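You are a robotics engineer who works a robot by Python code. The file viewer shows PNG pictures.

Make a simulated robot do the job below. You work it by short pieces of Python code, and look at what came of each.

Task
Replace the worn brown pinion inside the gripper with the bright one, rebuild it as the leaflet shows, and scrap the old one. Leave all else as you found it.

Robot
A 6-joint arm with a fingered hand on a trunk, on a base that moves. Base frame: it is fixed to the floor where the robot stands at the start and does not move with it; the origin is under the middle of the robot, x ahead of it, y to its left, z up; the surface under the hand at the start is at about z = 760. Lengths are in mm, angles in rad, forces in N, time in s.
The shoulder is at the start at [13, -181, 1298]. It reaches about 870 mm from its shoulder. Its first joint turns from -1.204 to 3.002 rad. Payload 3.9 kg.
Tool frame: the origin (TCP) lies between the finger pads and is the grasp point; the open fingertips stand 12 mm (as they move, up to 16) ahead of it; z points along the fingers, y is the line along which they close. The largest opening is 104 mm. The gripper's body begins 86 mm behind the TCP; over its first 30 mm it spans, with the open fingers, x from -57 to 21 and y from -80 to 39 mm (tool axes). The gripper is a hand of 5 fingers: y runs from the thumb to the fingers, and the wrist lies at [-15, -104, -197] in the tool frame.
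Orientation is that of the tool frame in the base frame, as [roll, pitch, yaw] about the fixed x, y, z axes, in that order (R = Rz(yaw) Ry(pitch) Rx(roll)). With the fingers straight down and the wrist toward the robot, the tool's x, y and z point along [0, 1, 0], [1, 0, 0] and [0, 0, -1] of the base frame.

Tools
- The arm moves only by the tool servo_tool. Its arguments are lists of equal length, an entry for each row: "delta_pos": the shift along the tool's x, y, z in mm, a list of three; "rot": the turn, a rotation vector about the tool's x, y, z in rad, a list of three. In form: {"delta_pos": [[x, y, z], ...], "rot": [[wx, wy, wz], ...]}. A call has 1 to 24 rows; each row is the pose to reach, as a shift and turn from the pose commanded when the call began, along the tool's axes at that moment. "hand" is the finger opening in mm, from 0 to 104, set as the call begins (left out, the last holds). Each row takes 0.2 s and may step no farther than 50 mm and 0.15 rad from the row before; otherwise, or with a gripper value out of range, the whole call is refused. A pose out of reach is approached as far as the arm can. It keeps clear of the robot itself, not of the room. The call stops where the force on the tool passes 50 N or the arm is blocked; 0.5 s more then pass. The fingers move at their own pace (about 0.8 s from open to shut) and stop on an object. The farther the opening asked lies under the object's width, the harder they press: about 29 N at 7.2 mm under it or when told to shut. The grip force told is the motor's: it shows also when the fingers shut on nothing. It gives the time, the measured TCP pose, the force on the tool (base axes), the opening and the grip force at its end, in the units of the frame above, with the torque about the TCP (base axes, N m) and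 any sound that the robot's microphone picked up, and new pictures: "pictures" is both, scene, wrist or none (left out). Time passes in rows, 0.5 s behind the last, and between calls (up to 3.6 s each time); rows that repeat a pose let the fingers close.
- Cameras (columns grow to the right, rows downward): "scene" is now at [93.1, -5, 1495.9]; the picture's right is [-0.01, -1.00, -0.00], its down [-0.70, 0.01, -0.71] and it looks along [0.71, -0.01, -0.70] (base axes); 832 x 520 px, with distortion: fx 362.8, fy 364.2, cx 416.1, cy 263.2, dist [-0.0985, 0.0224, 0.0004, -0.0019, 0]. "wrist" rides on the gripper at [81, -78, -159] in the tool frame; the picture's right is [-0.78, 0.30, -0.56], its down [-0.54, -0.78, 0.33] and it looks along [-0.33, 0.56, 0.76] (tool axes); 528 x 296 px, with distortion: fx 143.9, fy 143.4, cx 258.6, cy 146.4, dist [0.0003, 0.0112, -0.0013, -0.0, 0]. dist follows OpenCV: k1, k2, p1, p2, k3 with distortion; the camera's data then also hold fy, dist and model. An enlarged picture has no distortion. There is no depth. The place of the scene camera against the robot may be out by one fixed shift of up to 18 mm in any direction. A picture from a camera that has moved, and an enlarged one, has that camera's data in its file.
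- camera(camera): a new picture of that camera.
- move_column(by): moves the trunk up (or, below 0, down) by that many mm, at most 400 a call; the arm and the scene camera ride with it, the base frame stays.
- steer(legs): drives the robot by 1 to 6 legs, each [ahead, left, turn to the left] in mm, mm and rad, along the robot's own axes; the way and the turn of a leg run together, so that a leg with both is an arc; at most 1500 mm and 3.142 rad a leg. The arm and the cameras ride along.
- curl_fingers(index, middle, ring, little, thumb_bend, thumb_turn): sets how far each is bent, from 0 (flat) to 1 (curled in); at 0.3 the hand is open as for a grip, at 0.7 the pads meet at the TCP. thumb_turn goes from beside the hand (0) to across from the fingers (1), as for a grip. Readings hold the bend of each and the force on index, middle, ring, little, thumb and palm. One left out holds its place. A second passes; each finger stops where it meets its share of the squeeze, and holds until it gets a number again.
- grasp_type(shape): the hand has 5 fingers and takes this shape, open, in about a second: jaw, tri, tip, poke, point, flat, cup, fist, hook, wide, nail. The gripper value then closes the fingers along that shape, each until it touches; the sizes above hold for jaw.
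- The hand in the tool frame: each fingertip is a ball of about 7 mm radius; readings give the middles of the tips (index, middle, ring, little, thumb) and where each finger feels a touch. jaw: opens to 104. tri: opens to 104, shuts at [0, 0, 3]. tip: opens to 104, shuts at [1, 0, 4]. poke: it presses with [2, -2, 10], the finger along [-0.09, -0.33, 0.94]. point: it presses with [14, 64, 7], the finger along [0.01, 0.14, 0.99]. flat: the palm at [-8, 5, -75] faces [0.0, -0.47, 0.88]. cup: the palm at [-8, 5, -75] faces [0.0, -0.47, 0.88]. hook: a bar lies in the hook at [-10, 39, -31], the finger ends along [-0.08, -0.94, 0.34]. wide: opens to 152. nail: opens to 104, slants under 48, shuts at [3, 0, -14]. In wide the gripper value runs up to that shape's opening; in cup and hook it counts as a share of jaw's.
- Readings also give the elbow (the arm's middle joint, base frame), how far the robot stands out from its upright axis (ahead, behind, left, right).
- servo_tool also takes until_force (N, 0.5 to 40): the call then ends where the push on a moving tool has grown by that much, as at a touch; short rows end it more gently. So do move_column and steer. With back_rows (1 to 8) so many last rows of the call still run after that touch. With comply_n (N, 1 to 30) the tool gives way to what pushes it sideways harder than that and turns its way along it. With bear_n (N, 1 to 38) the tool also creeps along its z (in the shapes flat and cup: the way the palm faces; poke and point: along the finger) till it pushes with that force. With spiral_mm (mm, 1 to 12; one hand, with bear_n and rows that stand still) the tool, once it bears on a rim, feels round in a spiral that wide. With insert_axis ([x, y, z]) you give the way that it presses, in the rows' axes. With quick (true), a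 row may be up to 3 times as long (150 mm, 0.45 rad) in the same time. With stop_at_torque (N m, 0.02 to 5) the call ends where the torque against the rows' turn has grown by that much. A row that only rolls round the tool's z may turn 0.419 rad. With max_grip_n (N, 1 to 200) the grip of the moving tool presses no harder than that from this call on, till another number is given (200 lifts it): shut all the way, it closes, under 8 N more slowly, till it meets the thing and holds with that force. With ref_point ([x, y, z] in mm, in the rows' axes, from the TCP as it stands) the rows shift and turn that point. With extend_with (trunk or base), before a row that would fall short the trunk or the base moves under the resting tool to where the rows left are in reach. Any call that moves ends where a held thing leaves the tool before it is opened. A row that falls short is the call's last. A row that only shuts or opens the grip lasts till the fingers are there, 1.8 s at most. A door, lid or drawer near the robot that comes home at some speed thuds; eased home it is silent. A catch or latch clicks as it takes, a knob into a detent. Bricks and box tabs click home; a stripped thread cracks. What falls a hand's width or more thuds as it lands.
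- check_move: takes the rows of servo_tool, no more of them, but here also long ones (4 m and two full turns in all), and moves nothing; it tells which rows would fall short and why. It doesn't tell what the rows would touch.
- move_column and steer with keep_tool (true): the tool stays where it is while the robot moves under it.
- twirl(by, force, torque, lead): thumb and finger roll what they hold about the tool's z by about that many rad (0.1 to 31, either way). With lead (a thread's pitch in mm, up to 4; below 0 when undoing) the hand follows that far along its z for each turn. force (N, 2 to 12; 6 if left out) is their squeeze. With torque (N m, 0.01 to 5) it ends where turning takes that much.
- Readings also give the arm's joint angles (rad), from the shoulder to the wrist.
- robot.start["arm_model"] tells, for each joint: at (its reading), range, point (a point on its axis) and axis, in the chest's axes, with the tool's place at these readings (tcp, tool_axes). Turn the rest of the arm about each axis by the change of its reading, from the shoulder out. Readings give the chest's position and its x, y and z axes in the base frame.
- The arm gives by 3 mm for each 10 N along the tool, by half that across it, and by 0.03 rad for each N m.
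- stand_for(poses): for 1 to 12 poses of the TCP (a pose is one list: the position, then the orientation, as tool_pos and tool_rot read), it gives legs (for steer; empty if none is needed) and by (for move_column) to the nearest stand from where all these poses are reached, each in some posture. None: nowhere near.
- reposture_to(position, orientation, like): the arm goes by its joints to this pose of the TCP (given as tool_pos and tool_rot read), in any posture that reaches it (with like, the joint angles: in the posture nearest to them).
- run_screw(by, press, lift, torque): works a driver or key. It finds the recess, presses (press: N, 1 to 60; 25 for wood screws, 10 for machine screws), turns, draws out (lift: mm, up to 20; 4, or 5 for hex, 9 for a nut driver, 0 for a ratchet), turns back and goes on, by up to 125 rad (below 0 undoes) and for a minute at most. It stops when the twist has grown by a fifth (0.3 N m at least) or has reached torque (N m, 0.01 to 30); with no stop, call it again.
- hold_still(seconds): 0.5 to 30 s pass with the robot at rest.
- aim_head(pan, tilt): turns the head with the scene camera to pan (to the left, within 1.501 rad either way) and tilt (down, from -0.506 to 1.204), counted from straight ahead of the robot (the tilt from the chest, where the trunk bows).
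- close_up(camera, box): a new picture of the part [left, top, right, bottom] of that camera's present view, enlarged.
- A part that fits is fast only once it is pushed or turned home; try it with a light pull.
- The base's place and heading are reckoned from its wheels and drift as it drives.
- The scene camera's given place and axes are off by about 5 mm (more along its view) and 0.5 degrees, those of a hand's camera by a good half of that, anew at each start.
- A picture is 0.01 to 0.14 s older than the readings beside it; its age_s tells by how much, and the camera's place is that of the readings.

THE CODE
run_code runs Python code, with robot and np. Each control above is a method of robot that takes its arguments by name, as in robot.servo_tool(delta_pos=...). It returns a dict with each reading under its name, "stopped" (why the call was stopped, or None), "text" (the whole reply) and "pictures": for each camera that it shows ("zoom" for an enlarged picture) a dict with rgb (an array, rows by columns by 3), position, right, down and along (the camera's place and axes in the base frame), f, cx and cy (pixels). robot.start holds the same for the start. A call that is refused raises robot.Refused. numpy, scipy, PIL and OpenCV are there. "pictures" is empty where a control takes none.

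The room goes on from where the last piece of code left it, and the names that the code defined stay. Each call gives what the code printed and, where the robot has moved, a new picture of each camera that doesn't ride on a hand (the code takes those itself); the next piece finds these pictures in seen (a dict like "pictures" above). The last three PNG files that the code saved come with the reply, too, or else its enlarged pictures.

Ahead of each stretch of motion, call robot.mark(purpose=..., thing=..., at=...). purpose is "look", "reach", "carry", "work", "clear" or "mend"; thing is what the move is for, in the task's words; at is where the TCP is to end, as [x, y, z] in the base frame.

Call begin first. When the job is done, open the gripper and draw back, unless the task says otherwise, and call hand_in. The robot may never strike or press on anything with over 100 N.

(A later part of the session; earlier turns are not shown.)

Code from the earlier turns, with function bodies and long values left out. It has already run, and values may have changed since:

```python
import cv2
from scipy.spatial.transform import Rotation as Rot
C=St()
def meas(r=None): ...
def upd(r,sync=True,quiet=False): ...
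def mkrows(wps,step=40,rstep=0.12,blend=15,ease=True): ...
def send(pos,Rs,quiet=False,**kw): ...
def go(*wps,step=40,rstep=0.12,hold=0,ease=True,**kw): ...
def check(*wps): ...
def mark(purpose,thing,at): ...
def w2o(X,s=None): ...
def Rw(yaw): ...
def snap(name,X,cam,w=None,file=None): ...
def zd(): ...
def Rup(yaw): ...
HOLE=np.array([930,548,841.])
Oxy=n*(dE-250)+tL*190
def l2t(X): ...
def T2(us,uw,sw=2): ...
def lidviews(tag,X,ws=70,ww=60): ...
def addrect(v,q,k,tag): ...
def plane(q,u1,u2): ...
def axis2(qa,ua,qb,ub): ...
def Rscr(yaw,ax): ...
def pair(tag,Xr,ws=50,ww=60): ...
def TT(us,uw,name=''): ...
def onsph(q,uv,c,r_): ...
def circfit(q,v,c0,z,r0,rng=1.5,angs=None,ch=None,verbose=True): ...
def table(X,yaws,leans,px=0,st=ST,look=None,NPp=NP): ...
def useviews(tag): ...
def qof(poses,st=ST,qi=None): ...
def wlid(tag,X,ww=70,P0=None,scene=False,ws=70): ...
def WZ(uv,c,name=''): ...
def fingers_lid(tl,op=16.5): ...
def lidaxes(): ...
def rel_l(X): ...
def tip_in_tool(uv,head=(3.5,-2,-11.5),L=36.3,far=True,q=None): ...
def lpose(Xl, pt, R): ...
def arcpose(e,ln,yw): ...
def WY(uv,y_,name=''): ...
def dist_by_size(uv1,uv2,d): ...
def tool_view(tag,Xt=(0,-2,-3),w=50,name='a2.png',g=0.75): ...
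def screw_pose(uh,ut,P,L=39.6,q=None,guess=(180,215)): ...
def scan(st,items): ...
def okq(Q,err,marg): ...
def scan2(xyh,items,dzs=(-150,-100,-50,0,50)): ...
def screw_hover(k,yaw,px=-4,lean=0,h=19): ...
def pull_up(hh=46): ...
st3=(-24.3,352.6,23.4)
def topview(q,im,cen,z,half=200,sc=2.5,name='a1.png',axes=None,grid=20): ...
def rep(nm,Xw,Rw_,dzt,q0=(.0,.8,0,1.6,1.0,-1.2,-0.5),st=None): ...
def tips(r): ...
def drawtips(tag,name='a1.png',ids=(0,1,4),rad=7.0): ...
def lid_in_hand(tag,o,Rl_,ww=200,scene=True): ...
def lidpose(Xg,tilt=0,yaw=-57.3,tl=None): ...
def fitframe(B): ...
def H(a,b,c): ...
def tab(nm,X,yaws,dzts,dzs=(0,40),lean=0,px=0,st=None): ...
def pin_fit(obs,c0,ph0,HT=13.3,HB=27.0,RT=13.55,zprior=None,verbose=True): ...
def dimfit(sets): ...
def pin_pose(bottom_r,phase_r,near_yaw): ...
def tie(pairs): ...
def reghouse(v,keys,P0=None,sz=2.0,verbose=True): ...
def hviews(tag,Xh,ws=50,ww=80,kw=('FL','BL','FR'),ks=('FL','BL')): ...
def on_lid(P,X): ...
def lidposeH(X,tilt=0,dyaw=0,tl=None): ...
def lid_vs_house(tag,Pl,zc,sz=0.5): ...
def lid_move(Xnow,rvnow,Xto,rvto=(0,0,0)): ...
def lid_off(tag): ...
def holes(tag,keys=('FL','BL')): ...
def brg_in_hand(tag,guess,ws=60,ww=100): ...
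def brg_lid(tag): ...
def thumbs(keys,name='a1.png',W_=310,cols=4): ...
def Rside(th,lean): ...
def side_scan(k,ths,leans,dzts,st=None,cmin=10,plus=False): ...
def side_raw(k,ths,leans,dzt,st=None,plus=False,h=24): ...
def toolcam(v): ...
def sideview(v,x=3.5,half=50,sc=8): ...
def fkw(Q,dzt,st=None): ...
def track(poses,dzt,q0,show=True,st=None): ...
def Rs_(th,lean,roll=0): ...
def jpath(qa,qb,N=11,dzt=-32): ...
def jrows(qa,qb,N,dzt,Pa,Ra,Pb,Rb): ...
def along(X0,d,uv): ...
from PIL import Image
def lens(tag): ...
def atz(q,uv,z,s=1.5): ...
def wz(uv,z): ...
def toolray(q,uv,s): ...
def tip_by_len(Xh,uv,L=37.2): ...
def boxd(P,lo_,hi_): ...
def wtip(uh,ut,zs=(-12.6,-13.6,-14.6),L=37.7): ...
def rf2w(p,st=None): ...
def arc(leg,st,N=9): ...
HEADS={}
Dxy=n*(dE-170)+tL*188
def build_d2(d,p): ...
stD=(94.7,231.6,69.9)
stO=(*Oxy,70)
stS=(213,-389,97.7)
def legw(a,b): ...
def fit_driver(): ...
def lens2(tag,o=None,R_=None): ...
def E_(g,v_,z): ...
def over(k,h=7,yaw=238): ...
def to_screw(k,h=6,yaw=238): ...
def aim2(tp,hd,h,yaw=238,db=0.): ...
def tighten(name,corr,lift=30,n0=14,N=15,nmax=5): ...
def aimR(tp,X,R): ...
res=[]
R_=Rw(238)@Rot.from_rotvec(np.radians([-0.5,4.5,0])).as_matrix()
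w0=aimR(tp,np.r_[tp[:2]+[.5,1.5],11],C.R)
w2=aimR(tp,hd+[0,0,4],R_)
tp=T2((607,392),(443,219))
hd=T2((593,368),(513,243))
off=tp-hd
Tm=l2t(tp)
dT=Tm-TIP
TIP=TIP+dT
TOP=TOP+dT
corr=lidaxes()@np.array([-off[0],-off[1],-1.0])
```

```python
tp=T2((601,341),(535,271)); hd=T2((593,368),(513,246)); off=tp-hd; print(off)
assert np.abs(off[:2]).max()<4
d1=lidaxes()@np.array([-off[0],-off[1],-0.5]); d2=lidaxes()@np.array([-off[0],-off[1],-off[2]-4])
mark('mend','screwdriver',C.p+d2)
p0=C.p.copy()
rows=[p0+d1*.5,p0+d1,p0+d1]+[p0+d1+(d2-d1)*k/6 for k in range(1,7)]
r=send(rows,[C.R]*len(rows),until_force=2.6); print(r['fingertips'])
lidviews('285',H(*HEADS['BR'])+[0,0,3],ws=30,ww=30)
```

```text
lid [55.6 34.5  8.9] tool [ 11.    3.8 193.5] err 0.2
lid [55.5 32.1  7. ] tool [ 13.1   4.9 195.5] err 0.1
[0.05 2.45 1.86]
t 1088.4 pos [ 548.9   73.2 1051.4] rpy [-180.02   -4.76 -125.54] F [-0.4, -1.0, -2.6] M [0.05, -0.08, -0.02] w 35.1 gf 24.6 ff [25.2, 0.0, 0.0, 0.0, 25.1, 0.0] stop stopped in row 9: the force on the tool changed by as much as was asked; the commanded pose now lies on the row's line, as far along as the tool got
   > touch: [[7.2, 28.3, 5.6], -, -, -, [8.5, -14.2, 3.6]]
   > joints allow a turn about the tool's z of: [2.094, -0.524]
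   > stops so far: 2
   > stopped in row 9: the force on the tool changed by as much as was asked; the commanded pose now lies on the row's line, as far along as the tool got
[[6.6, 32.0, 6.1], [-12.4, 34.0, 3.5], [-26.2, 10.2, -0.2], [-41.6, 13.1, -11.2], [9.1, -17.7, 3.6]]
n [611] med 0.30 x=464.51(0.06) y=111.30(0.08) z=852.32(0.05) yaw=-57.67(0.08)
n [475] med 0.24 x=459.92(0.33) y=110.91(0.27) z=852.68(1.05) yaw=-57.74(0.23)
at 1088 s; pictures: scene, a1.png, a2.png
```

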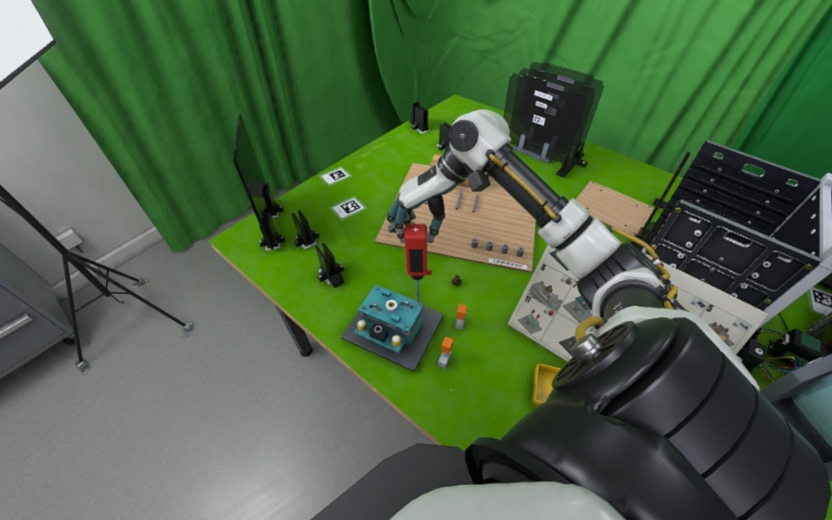

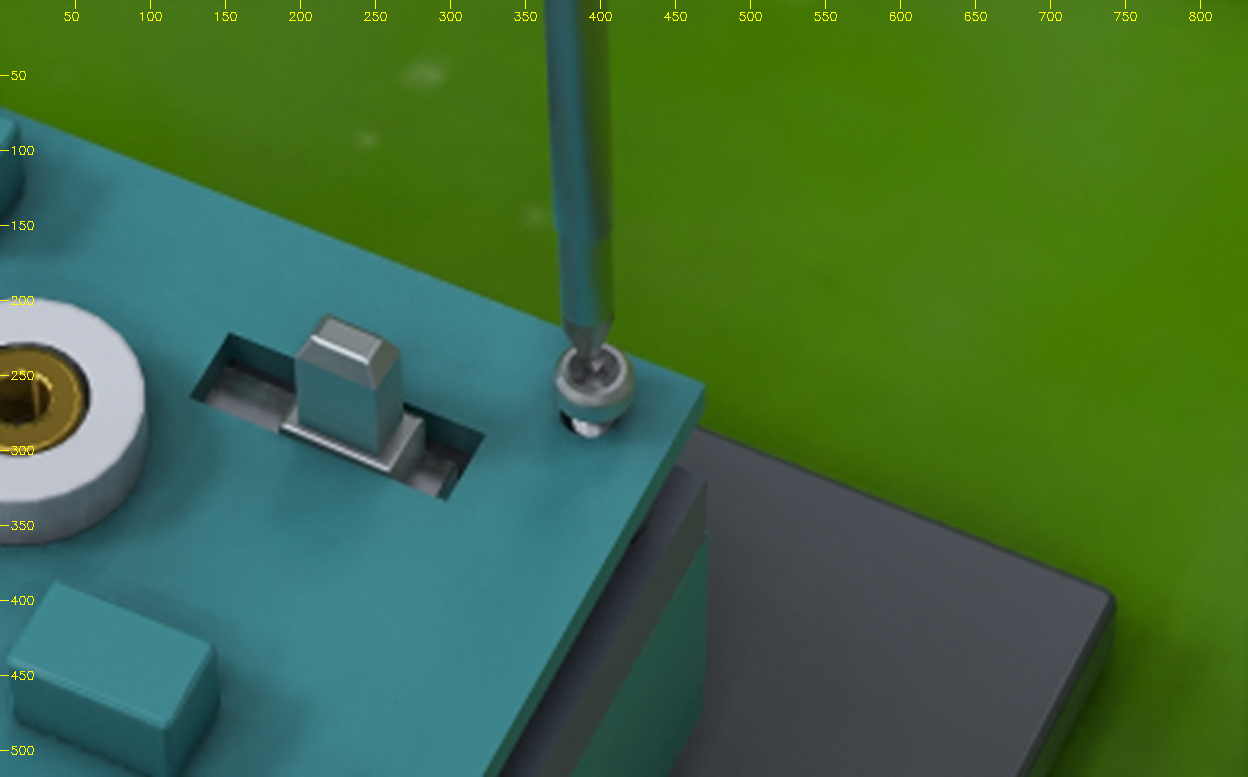

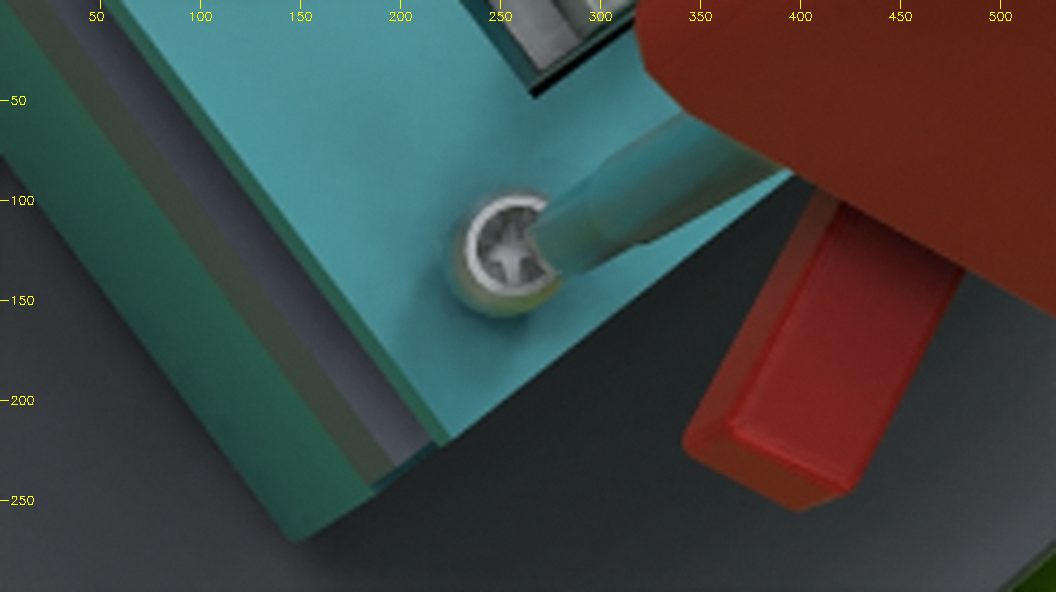

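```python
tp=T2((589,362),(527,237)); hd=T2((595,370),(513,246)); off=tp-hd; print(off)
d2=lidaxes()@np.array([-off[0],-off[1],-4.0]); print(d2)
mark('mend','screwdriver',C.p+d2)
p0=C.p.copy(); rows=[p0+d2*[1,1,0.1],p0+d2*[1,1,.4],p0+d2*[1,1,.7],p0+d2,p0+d2,p0+d2]
r=send(rows,[C.R]*len(rows)); print(r['fingertips'])
lidviews('286',H(*HEADS['BR'])+[0,0,3],ws=30,ww=30)
```

```text
lid [54.8 32.   7.9] tool [ 11.8   3.8 192.1] err 0.1
lid [55.6 31.9  7. ] tool [ 12.1   3.1 193.1] err 0.0
[-0.85  0.1   0.93]
[ 0.32 -0.79 -4.  ]
t 1089.6 pos [ 549.3   71.2 1051.1] rpy [ 179.91   -4.76 -125.54] F [0.0, 0.1, 1.3] M [0.03, -0.02, -0.02] w 35.2 gf 25.6 ff [25.6, 0.1, 0.0, 0.0, 25.5, 0.1] stop None
   > mean force: [-0.01, 0.17, 1.92]
   > touch: [[7.0, 28.1, 6.5], -, -, -, [9.6, -14.7, 2.4]]
   > joints allow a turn about the tool's z of: [2.094, -0.524]
   > stops so far: 2
[[6.6, 32.0, 6.1], [-12.4, 34.0, 3.5], [-26.2, 10.2, -0.2], [-41.6, 13.1, -11.2], [9.1, -17.7, 3.6]]
n [607] med 0.31 x=464.54(0.06) y=111.25(0.08) z=852.32(0.05) yaw=-57.66(0.09)
n [473] med 0.21 x=460.33(0.33) y=111.36(0.27) z=852.55(1.05) yaw=-57.82(0.23)
at 1090 s; pictures: scene, a1.png, a2.png
```

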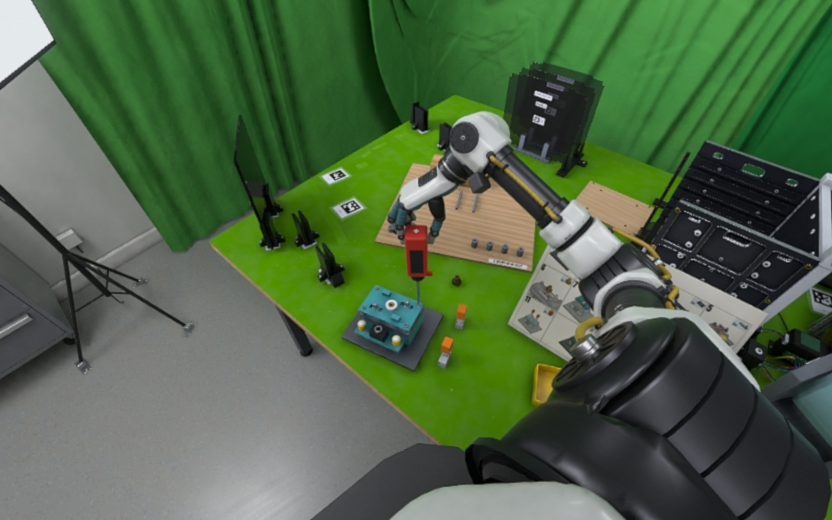

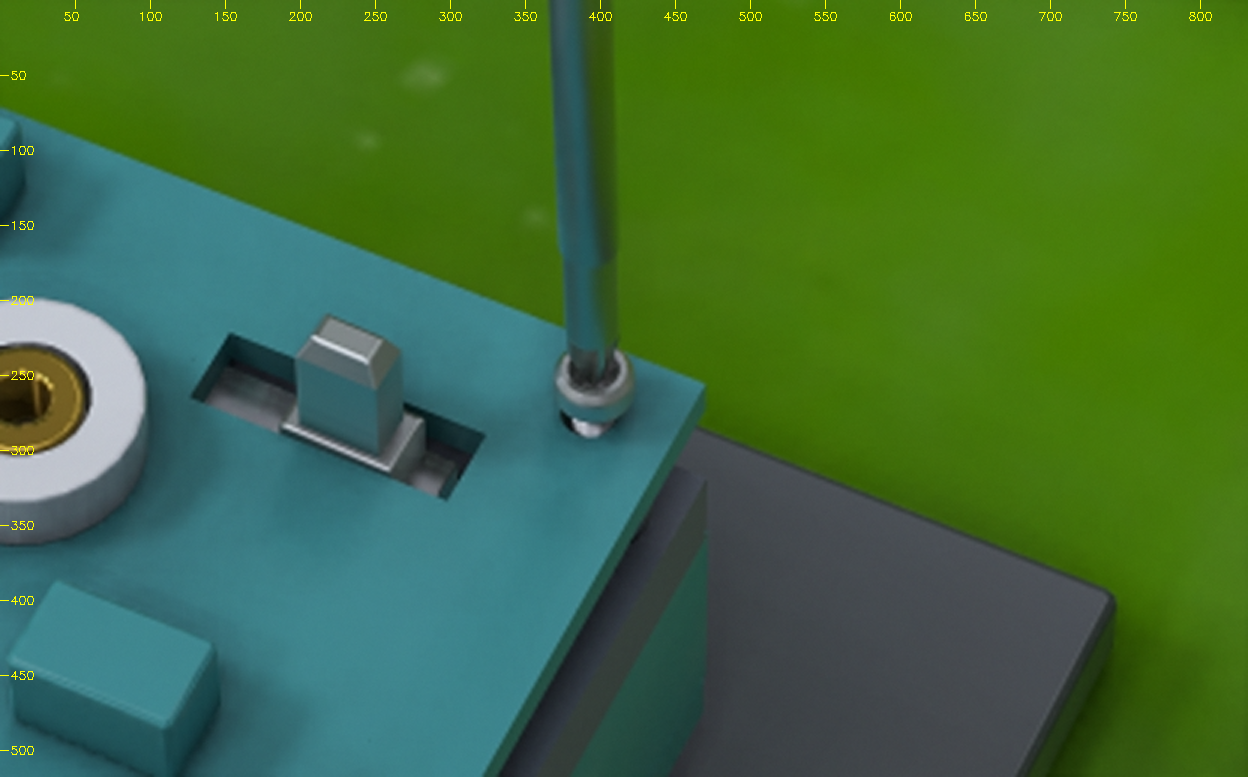

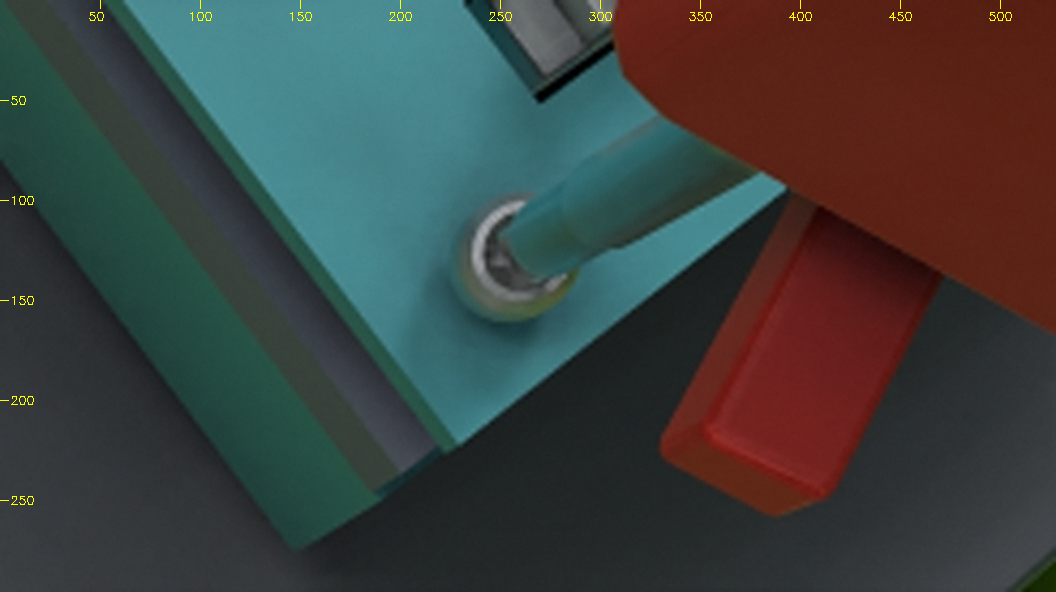

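```python
TIP=np.array([11,2.5,192.]); TOP=np.array([18,5.6,-33]); d=fit_driver()
p,R=meas(); lean=np.degrees(Rw(238).T@(-R@zd())); print('lean',lean)
assert -4.5<lean[0]<-1.5 and abs(lean[1])<2.5
mark('mend','screwdriver',C.p)
r=robot.curl_fingers(index=0.478,middle=0.478,thumb_bend=0.57); upd(r,sync=False); print(r['fingertips'],r['bend'])
p,R=meas(); z=snap('tmp',p+R@[0,0,90],'scene',w=160); Image.fromarray(z['rgb']).save('a1.png')
w=snap('tmp2',p+R@[0,0,40],'wrist',w=200); Image.fromarray(cv2.resize(w['rgb'],None,fx=2,fy=2,interpolation=cv2.INTER_CUBIC)).save('a2.png')
```

```text
n [212, 155, 53] med 0.25 tx=518.80(1.94) ty=79.56(2.05) tz=859.39(1.93) rx=-2.56(0.28) ry=0.44(0.18) dyaw=56.46(0.31)
TIP [  9.59   1.73 193.17] TOP [ 18.8   5.9 -32.1] twist 1.9
lean [ -2.41   0.98 -57.24]
t 1090.9 pos [ 548.5   71.1 1046.6] rpy [ 179.97   -4.18 -125.59] F [-0.6, -0.8, -0.7] M [0.01, -0.04, -0.01] w 39.6 gf 3.1 ff [0.5, 1.1, 1.7, 0.0, 3.4, 0.0] stop None
   > mean force: [0.37, 0.3, 0.85]
   > touch: [[4.3, 30.2, 4.2], [-10.7, 32.3, 3.9], [-22.4, 12.3, 1.4], -, [6.8, -12.1, 3.9]]
   > stops so far: 2
[[6.3, 37.7, 4.4], [-12.0, 37.8, 3.6], [-27.1, 14.5, 0.8], [-41.6, 13.1, -11.2], [7.2, -18.2, 3.0]] [0.47, 0.46, 0.65, 0.67, 0.63, 0.98]
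at 1091 s; pictures: scene, a1.png, a2.png
```

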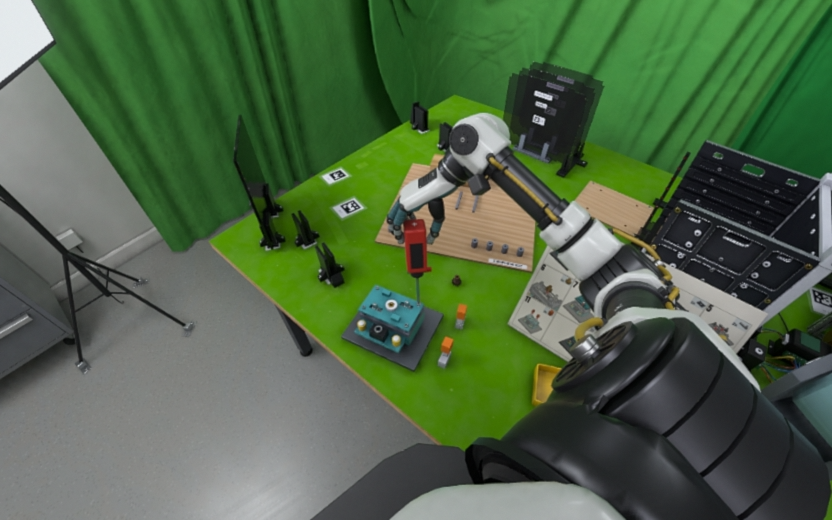

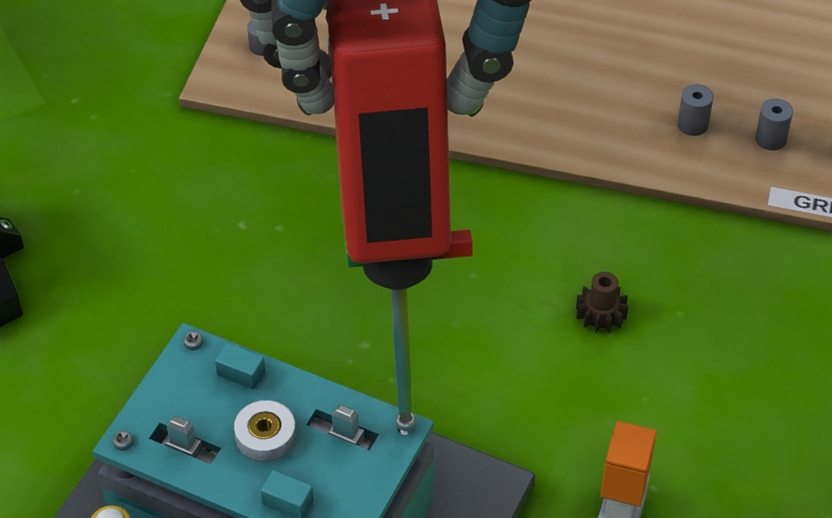

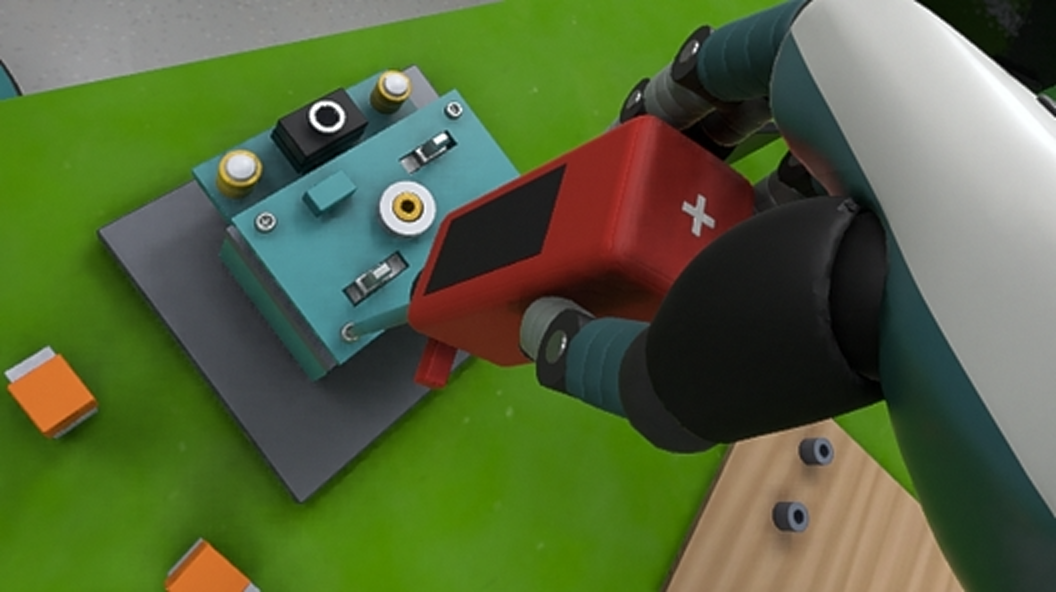

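```python
res=[]
for tx,ty,tw in [(-3,9,-6),(-2,10,-2)]:
    TIP=np.array([10,2.,188.]); TOP=np.array([tx,ty,-37.]); TWIST=tw
    d=fit_driver(); res.append((TIP,TOP,TWIST))
p,R=meas(); lean=np.degrees(Rw(238).T@(-R@zd())); print('lean',lean)
```

```text
n [226, 176, 88] med 0.24 tx=518.36(1.89) ty=79.52(2.00) tz=857.70(1.69) rx=-7.72(0.30) ry=2.74(0.19) dyaw=63.87(0.28)
TIP [ 11.45   1.66 190.24] TOP [ -3.6    8.55 -34.65] twist -5.6
n [226, 176, 88] med 0.24 tx=518.39(1.89) ty=79.54(2.00) tz=857.71(1.69) rx=-7.71(0.30) ry=2.74(0.19) dyaw=63.87(0.28)
TIP [ 11.41   1.65 190.23] TOP [ -3.6    8.53 -34.66] twist -5.6
lean [ -7.96   1.76 -56.71]
at 1091 s; pictures: a1.png, a2.png
```

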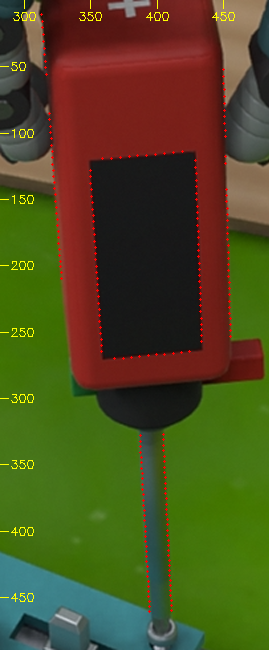

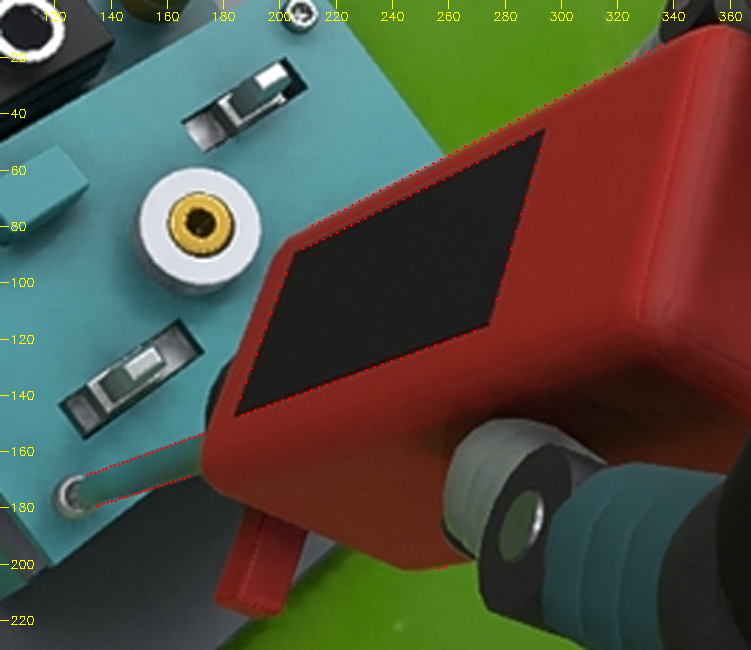

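```python
r=robot.curl_fingers(thumb_bend=0.47,thumb_turn=1.0); upd(r,sync=False); print(r['fingertips'],r['bend'])
assert r['finger forces'][4]<1
pm,Rm=meas(); Tw=pm+Rm@TIP
R_=Rw(238)@Rot.from_rotvec(np.radians([0.3,3.2,0])).as_matrix(); dR=R_@C.R.T
pn=Tw-dR@Rm@np.array([-1,0,181.]); dl=pn-pm; print(dl)
mark('mend','screwdriver',C.p+dl)
go((C.p+dl,R_),step=3,hold=1); print(C.r['fingertips'])
TIP=np.array([-1,0,181.]); TOP=np.array([-1,10,-44.]); TWIST=-3
d=fit_driver(); p,R=meas(); print('lean',np.degrees(Rw(238).T@(-R@zd())))
```

```text
t 1091.9 pos [ 548.5   71.3 1046.4] rpy [ 179.97   -4.18 -125.59] F [0.5, -0.1, -0.2] M [-0.01, 0.02, 0.0] w 58.9 gf 0.5 ff [0.1, 0.2, 0.3, 0.1, 0.1, 0.1] stop None
   > mean force: [0.33, 0.32, 0.09]
   > touch: [-, -, [-20.8, 13.3, 0.0], -, -]
   > stops so far: 2
[[5.6, 35.9, 2.8], [-10.7, 36.8, 4.0], [-26.4, 14.1, 1.2], [-41.6, 13.1, -11.2], [1.2, -39.0, 3.3]] [0.48, 0.46, 0.65, 0.67, 0.49, 0.99]
[-12.59 -13.07  -8.04]
t 1093.8 pos [ 535.9   58.5 1037.5] rpy [-179.62   -2.75 -125.99] F [-0.2, -0.2, 0.2] M [-0.04, -0.01, -0.01] w 58.9 gf 0.1 ff [0.0, 0.2, 0.2, 0.0, 0.0, 0.1] stop None
   > joints allow a turn about the tool's z of: [2.269, -0.698]
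   > stops so far: 2
[[5.6, 35.9, 2.8], [-10.7, 36.8, 4.0], [-26.4, 14.1, 1.2], [-41.6, 13.1, -11.2], [1.2, -39.0, 3.3]]
n [231, 171, 85] med 0.24 tx=518.95(1.87) ty=79.88(2.00) tz=856.21(1.79) rx=-3.52(0.28) ry=-0.21(0.18) dyaw=63.53(0.29)
TIP [ -1.62  -0.3  181.43] TOP [ -2.09   6.26 -43.97] twist -5.6
lean [ -2.87   2.04 -57.19]
at 1094 s; pictures: scene, a1.png, a2.png
```

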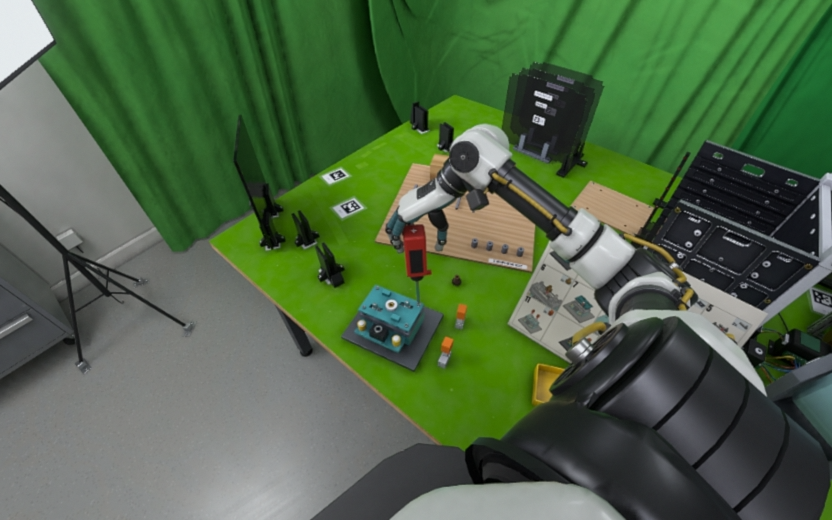

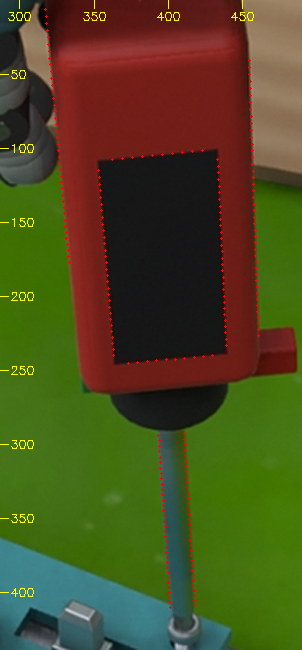

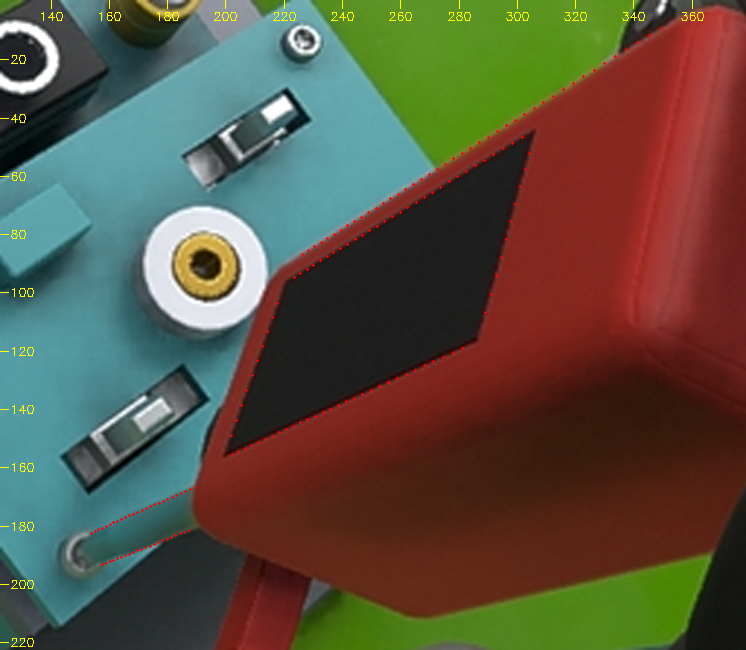

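```python
mark('mend','screwdriver',C.p)
r=robot.curl_fingers(index=0.58,middle=0.61,thumb_bend=0.62); upd(r,sync=False); print(r['fingertips'],r['bend'])
```

```text
t 1095.0 pos [ 536.6   58.2 1040. ] rpy [-179.74   -2.75 -125.99] F [0.7, -0.2, 1.5] M [0.0, -0.03, 0.01] w 36.3 gf 19.7 ff [6.1, 12.3, 1.1, 0.1, 19.4, 0.0] stop None
   > mean force: [0.1, 0.1, 0.64]
   > touch: [[5.5, 25.3, 5.4], [-12.0, 25.6, 5.6], [-21.8, 15.5, 1.3], -, [0.0, -16.9, 3.5]]
   > stops so far: 2
[[6.5, 30.5, 4.6], [-12.5, 29.7, 7.2], [-28.1, 14.2, 0.9], [-41.6, 13.1, -11.2], [-0.3, -21.8, 3.6]] [0.52, 0.51, 0.63, 0.67, 0.63, 1.0]
at 1095 s; pictures: scene
```

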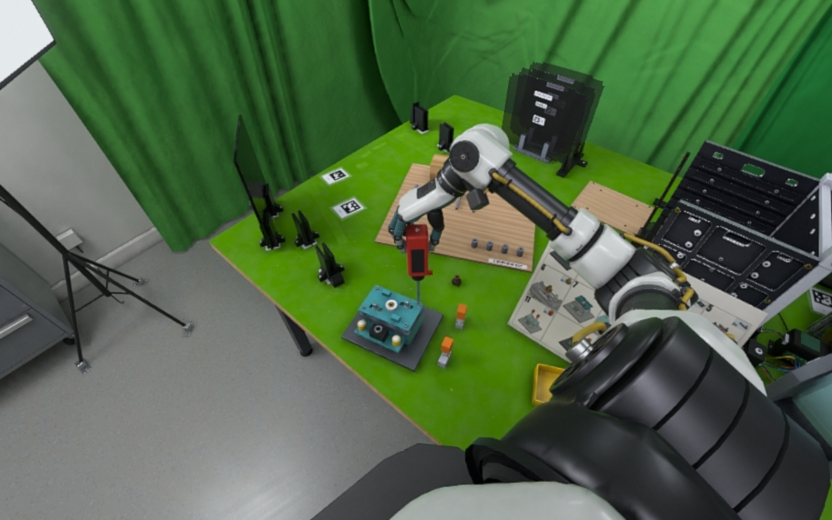

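```python
TIP=np.array([-1.6,-0.3,183.5]); TOP=np.array([-1,4.,-42.]); TWIST=0
d=fit_driver()
pm,Rm=meas(); Tw=pm+Rm@TIP
R_=Rup(238); dR=R_@C.R.T; dl=Tw-dR@Rm@TIP-pm; print(dl)
mark('reach','back-right screw',C.p+dl)
pos,Rs=mkrows([(C.p+dl,R_)],3,.02,ease=True)
pos=[C.p]*2+list(pos)+[pos[-1]]; Rs=[C.R]*2+list(Rs)+[Rs[-1]]
r=send(pos,Rs,hand=0,max_grip_n=200); print(r['fingertips'])
d=fit_driver(); p,R=meas(); print('lean',np.degrees(Rw(238).T@(-R@zd())))
lidviews('287',H(*HEADS['BR'])+[0,0,3],ws=30,ww=30)
```

```text
n [234, 156, 79] med 0.21 tx=519.02(1.91) ty=78.95(2.02) tz=854.34(1.92) rx=-3.25(0.30) ry=1.33(0.19) dyaw=60.11(0.46)
TIP [ -0.91  -0.46 185.84] TOP [ -3.69   0.87 -39.64] twist -2.2
[ -5.75 -11.47   0.12]
t 1097.5 pos [ 531.9   48.  1038.5] rpy [ 179.56    0.97 -125.99] F [0.3, -0.2, 0.8] M [-0.05, -0.07, 0.03] w 29.3 gf 19.9 ff [12.7, 9.8, 0.3, 0.0, 22.8, 0.0] stop None
   > touch: [[6.5, 24.5, 4.4], [-12.3, 26.5, 4.6], -, -, [1.2, -15.8, 3.9]]
   > joints allow a turn about the tool's z of: [2.269, -0.698]
   > stops so far: 2
[[6.0, 29.4, 4.4], [-10.5, 29.1, 4.2], [-28.3, 18.8, 0.4], [-43.2, 21.5, -11.8], [0.3, -20.8, 4.3]]
n [232, 167, 81] med 0.23 tx=518.14(1.89) ty=79.75(1.98) tz=856.27(1.77) rx=0.60(0.27) ry=-0.62(0.18) dyaw=60.64(0.44)
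TIP [ -0.13   0.66 182.27] TOP [ -0.67   3.2  -43.21] twist -2.7
lean [  0.83   0.21 -57.29]
n [606] med 0.32 x=464.45(0.06) y=111.35(0.08) z=852.32(0.05) yaw=-57.66(0.08)
n [528] med 0.23 x=458.95(0.28) y=110.60(0.35) z=852.49(0.96) yaw=-57.82(0.21)
at 1098 s; pictures: scene, a1.png, a2.png
```

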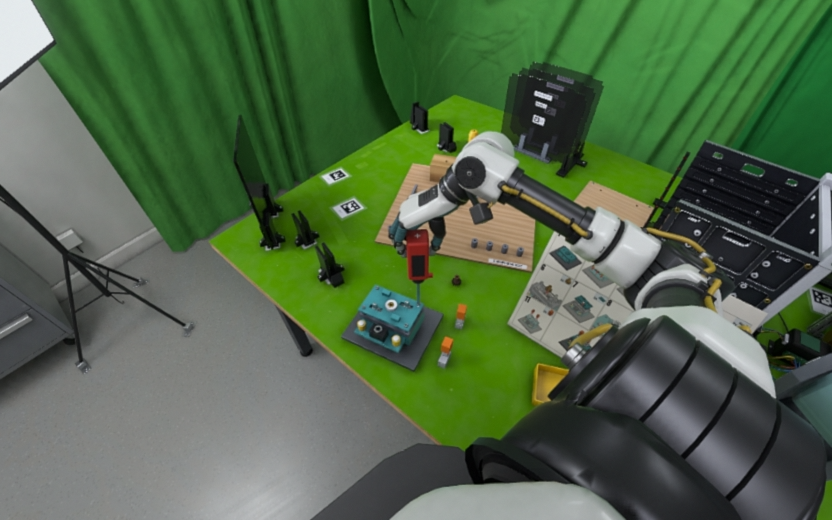

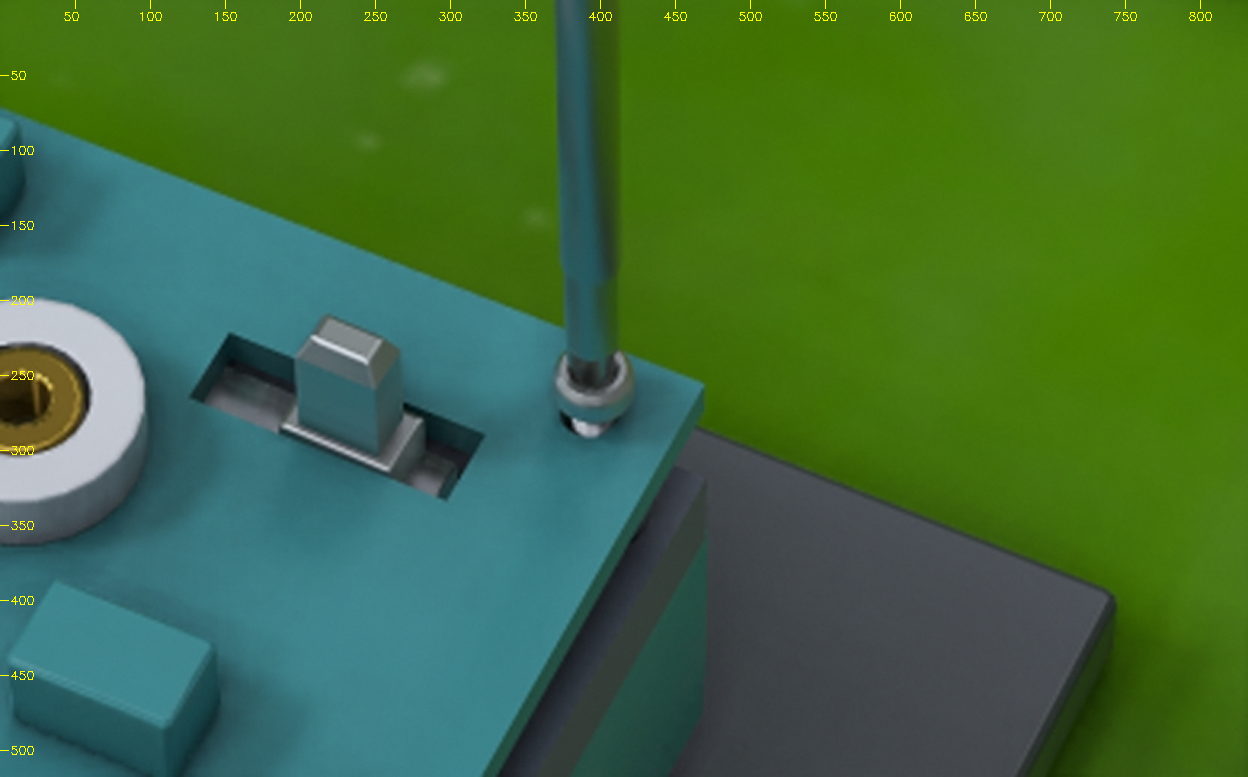

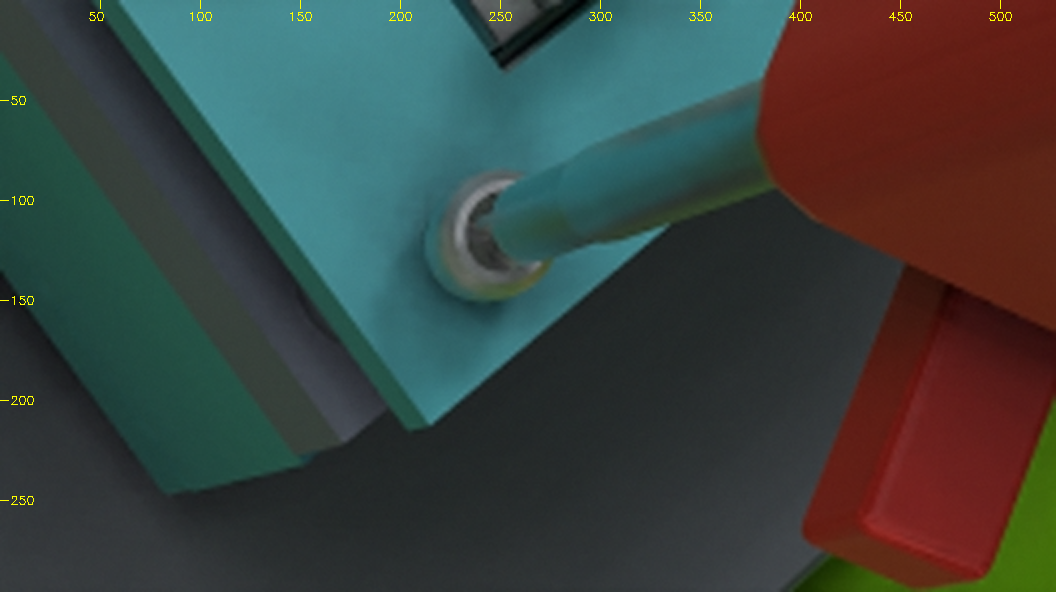

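```python
name='back-right screw'; mark('work',name,C.p+[0,0,-6]); z0=meas()[0][2]
def rep_(r): print('t',r['time_s'],'dz %.1f'%(r['tool_pos'][2]-z0),'F',r.get('mean force'),r['force'],'M',r['moment'],'tips',[np.round(t[:2],1).tolist() for t in np.array(r['fingertips'])[[0,1,4]]],r['finger forces'],r.get('heard'),r['stopped'])
z=z0
for i,n_ in enumerate([8,2,2,2,2,2,2]):
    r=send([C.p]*n_,[C.R]*n_,bear_n=15,insert_axis=zd().tolist(),quiet=True); rep_(r)
    dz=z-r['tool_pos'][2]; z=r['tool_pos'][2]
    if r['stopped'] or abs(r['moment'][2])>0.25 or r['fingertips'][4][0]<-5 or (i>0 and dz<0.2 and z0-z>3): break
mark('clear',name,C.p+[0,0,36]); r=go((C.p+[0,0,36],),step=15,ease=False); print(r['fingertips'])
lidviews('288',H(*HEADS['BR'])+[0,0,3],ws=30,ww=50)
```

```text
t 1099.3 dz -2.4 F [0.26, -0.53, 11.76] [0.3, -0.3, 13.6] M [-0.02, -0.06, 0.05] tips [[6.2, 30.4], [-11.5, 31.7], [0.9, -18.8]] [18.5, 14.6, 0.5, 0.0, 34.2, 0.0] None None
t 1100.5 dz -5.2 F [0.31, -0.15, 12.19] [0.9, 0.4, 13.4] M [0.02, 0.0, 0.33] tips [[6.2, 30.4], [-11.2, 32.5], [-1.8, -20.5]] [16.4, 16.1, 1.5, 0.0, 34.2, 0.0] None None
t 1101.9 pos [ 531.5   45.8 1065.2] rpy [ 179.51    1.09 -126.17] F [0.0, 0.1, -3.3] M [-0.05, 0.02, 0.02] w 29.3 gf 29.2 ff [16.7, 13.3, 3.7, 0.0, 29.4, 0.0] stop None
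   > touch: [[5.1, 24.7, 4.6], [-11.6, 28.8, 3.9], [-23.1, 20.0, 0.1], -, [-6.7, -16.0, 2.6]]
   > joints allow a turn about the tool's z of: [0.349, -0.698]
   > stops so far: 2
[[6.0, 28.5, 4.1], [-11.2, 33.2, 4.7], [-27.1, 20.7, 0.0], [-43.2, 21.5, -11.8], [-7.2, -19.3, 2.9]]
n [613] med 0.31 x=464.59(0.06) y=111.43(0.08) z=852.32(0.05) yaw=-57.67(0.08)
n [560] med 0.20 x=457.69(0.27) y=111.06(0.35) z=852.43(0.98) yaw=-57.62(0.21)
at 1102 s; pictures: scene, a1.png, a2.png
```

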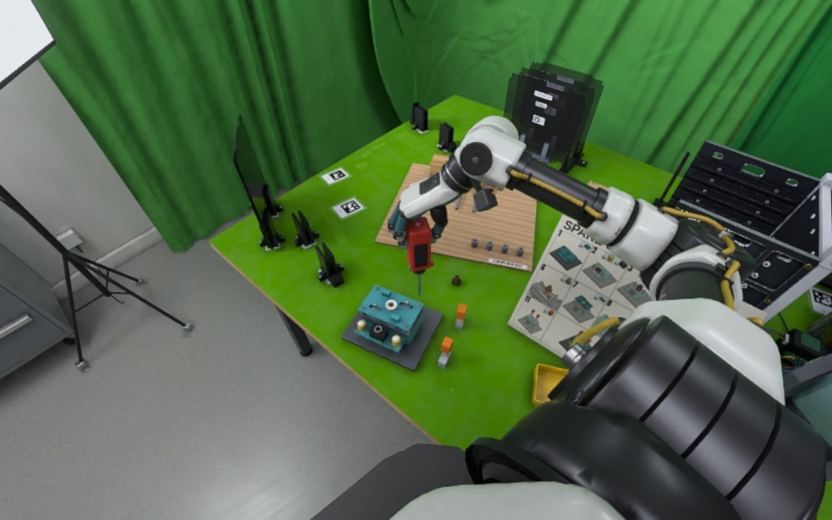

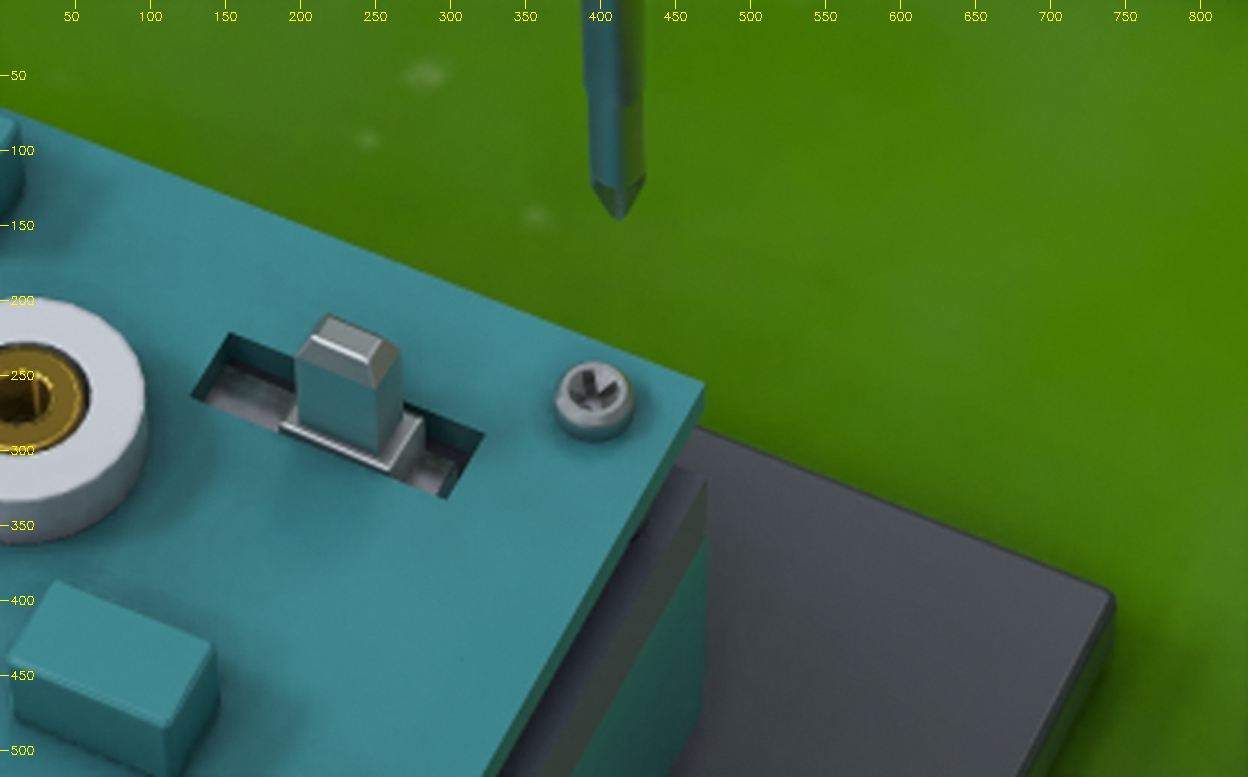

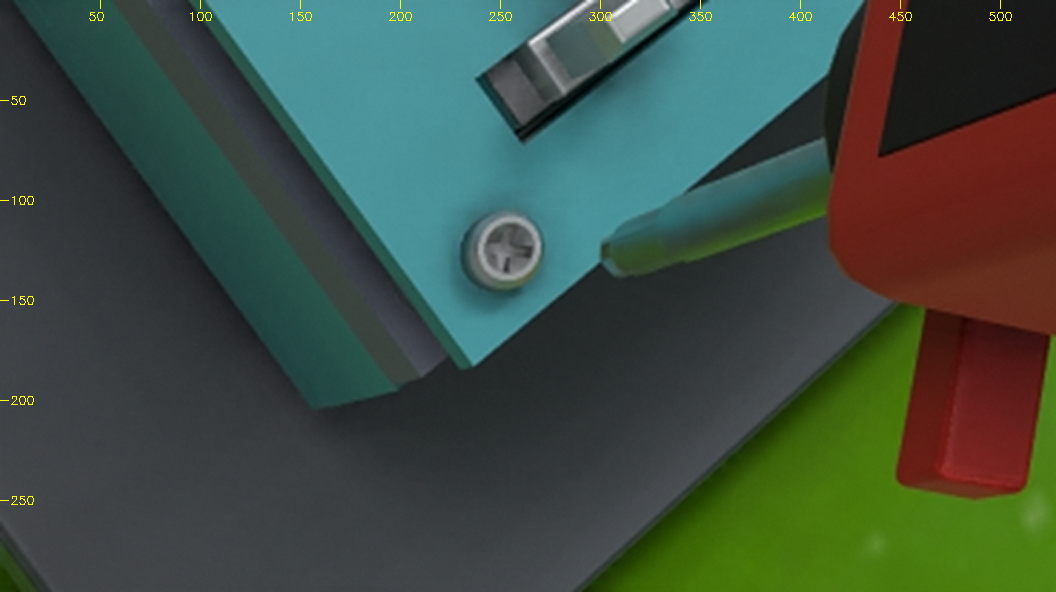

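```python
tp=T2((619,219),(602,249)); hd=T2((594,387),(508,248)); Tm=l2t(tp)
TIP=Tm+[-1,-1.5,0]; TOP=np.array([-3,4.,Tm[2]-225]); TWIST=-14; d=fit_driver()
ims=[]
for k in ['BL','BR','FL','FR']:
    z=snap('tmp',w2o(H(*HEADS[k][:2],2)),'scene',w=30); a=z['rgb']; h,w=a.shape[:2]
    ims.append(cv2.resize(a[h//2-60:h//2+60,w//2-60:w//2+60],(360,360),interpolation=cv2.INTER_CUBIC))
Image.fromarray(np.hstack(ims)).save('a3.png')
print(stS,stO,stD,st3,HOLE,Oxy,Dxy)
```

```text
lid [56.7 35.5 31.3] tool [ -3.6   1.5 181. ] err 0.3
lid [55.4 32.3  2.8] tool [ -0.8   3.8 209.4] err 0.0
n [207, 132, 88] med 0.30 tx=521.86(1.86) ty=81.64(1.97) tz=884.59(1.77) rx=0.70(0.27) ry=-1.33(0.18) dyaw=71.89(0.35)
TIP [ -5.37  -0.66 180.75] TOP [ -4.56   4.23 -44.7 ] twist -14.2
(213, -389, 97.7) (np.float64(18.544750407562546), np.float64(206.46411104548991), 70) (94.7, 231.6, 69.9) (-24.3, 352.6, 23.4) [930. 548. 841.] [ 18.54 206.46] [ 95.07 229.87]
at 1102 s; pictures: a1.png, a2.png, a3.png
```

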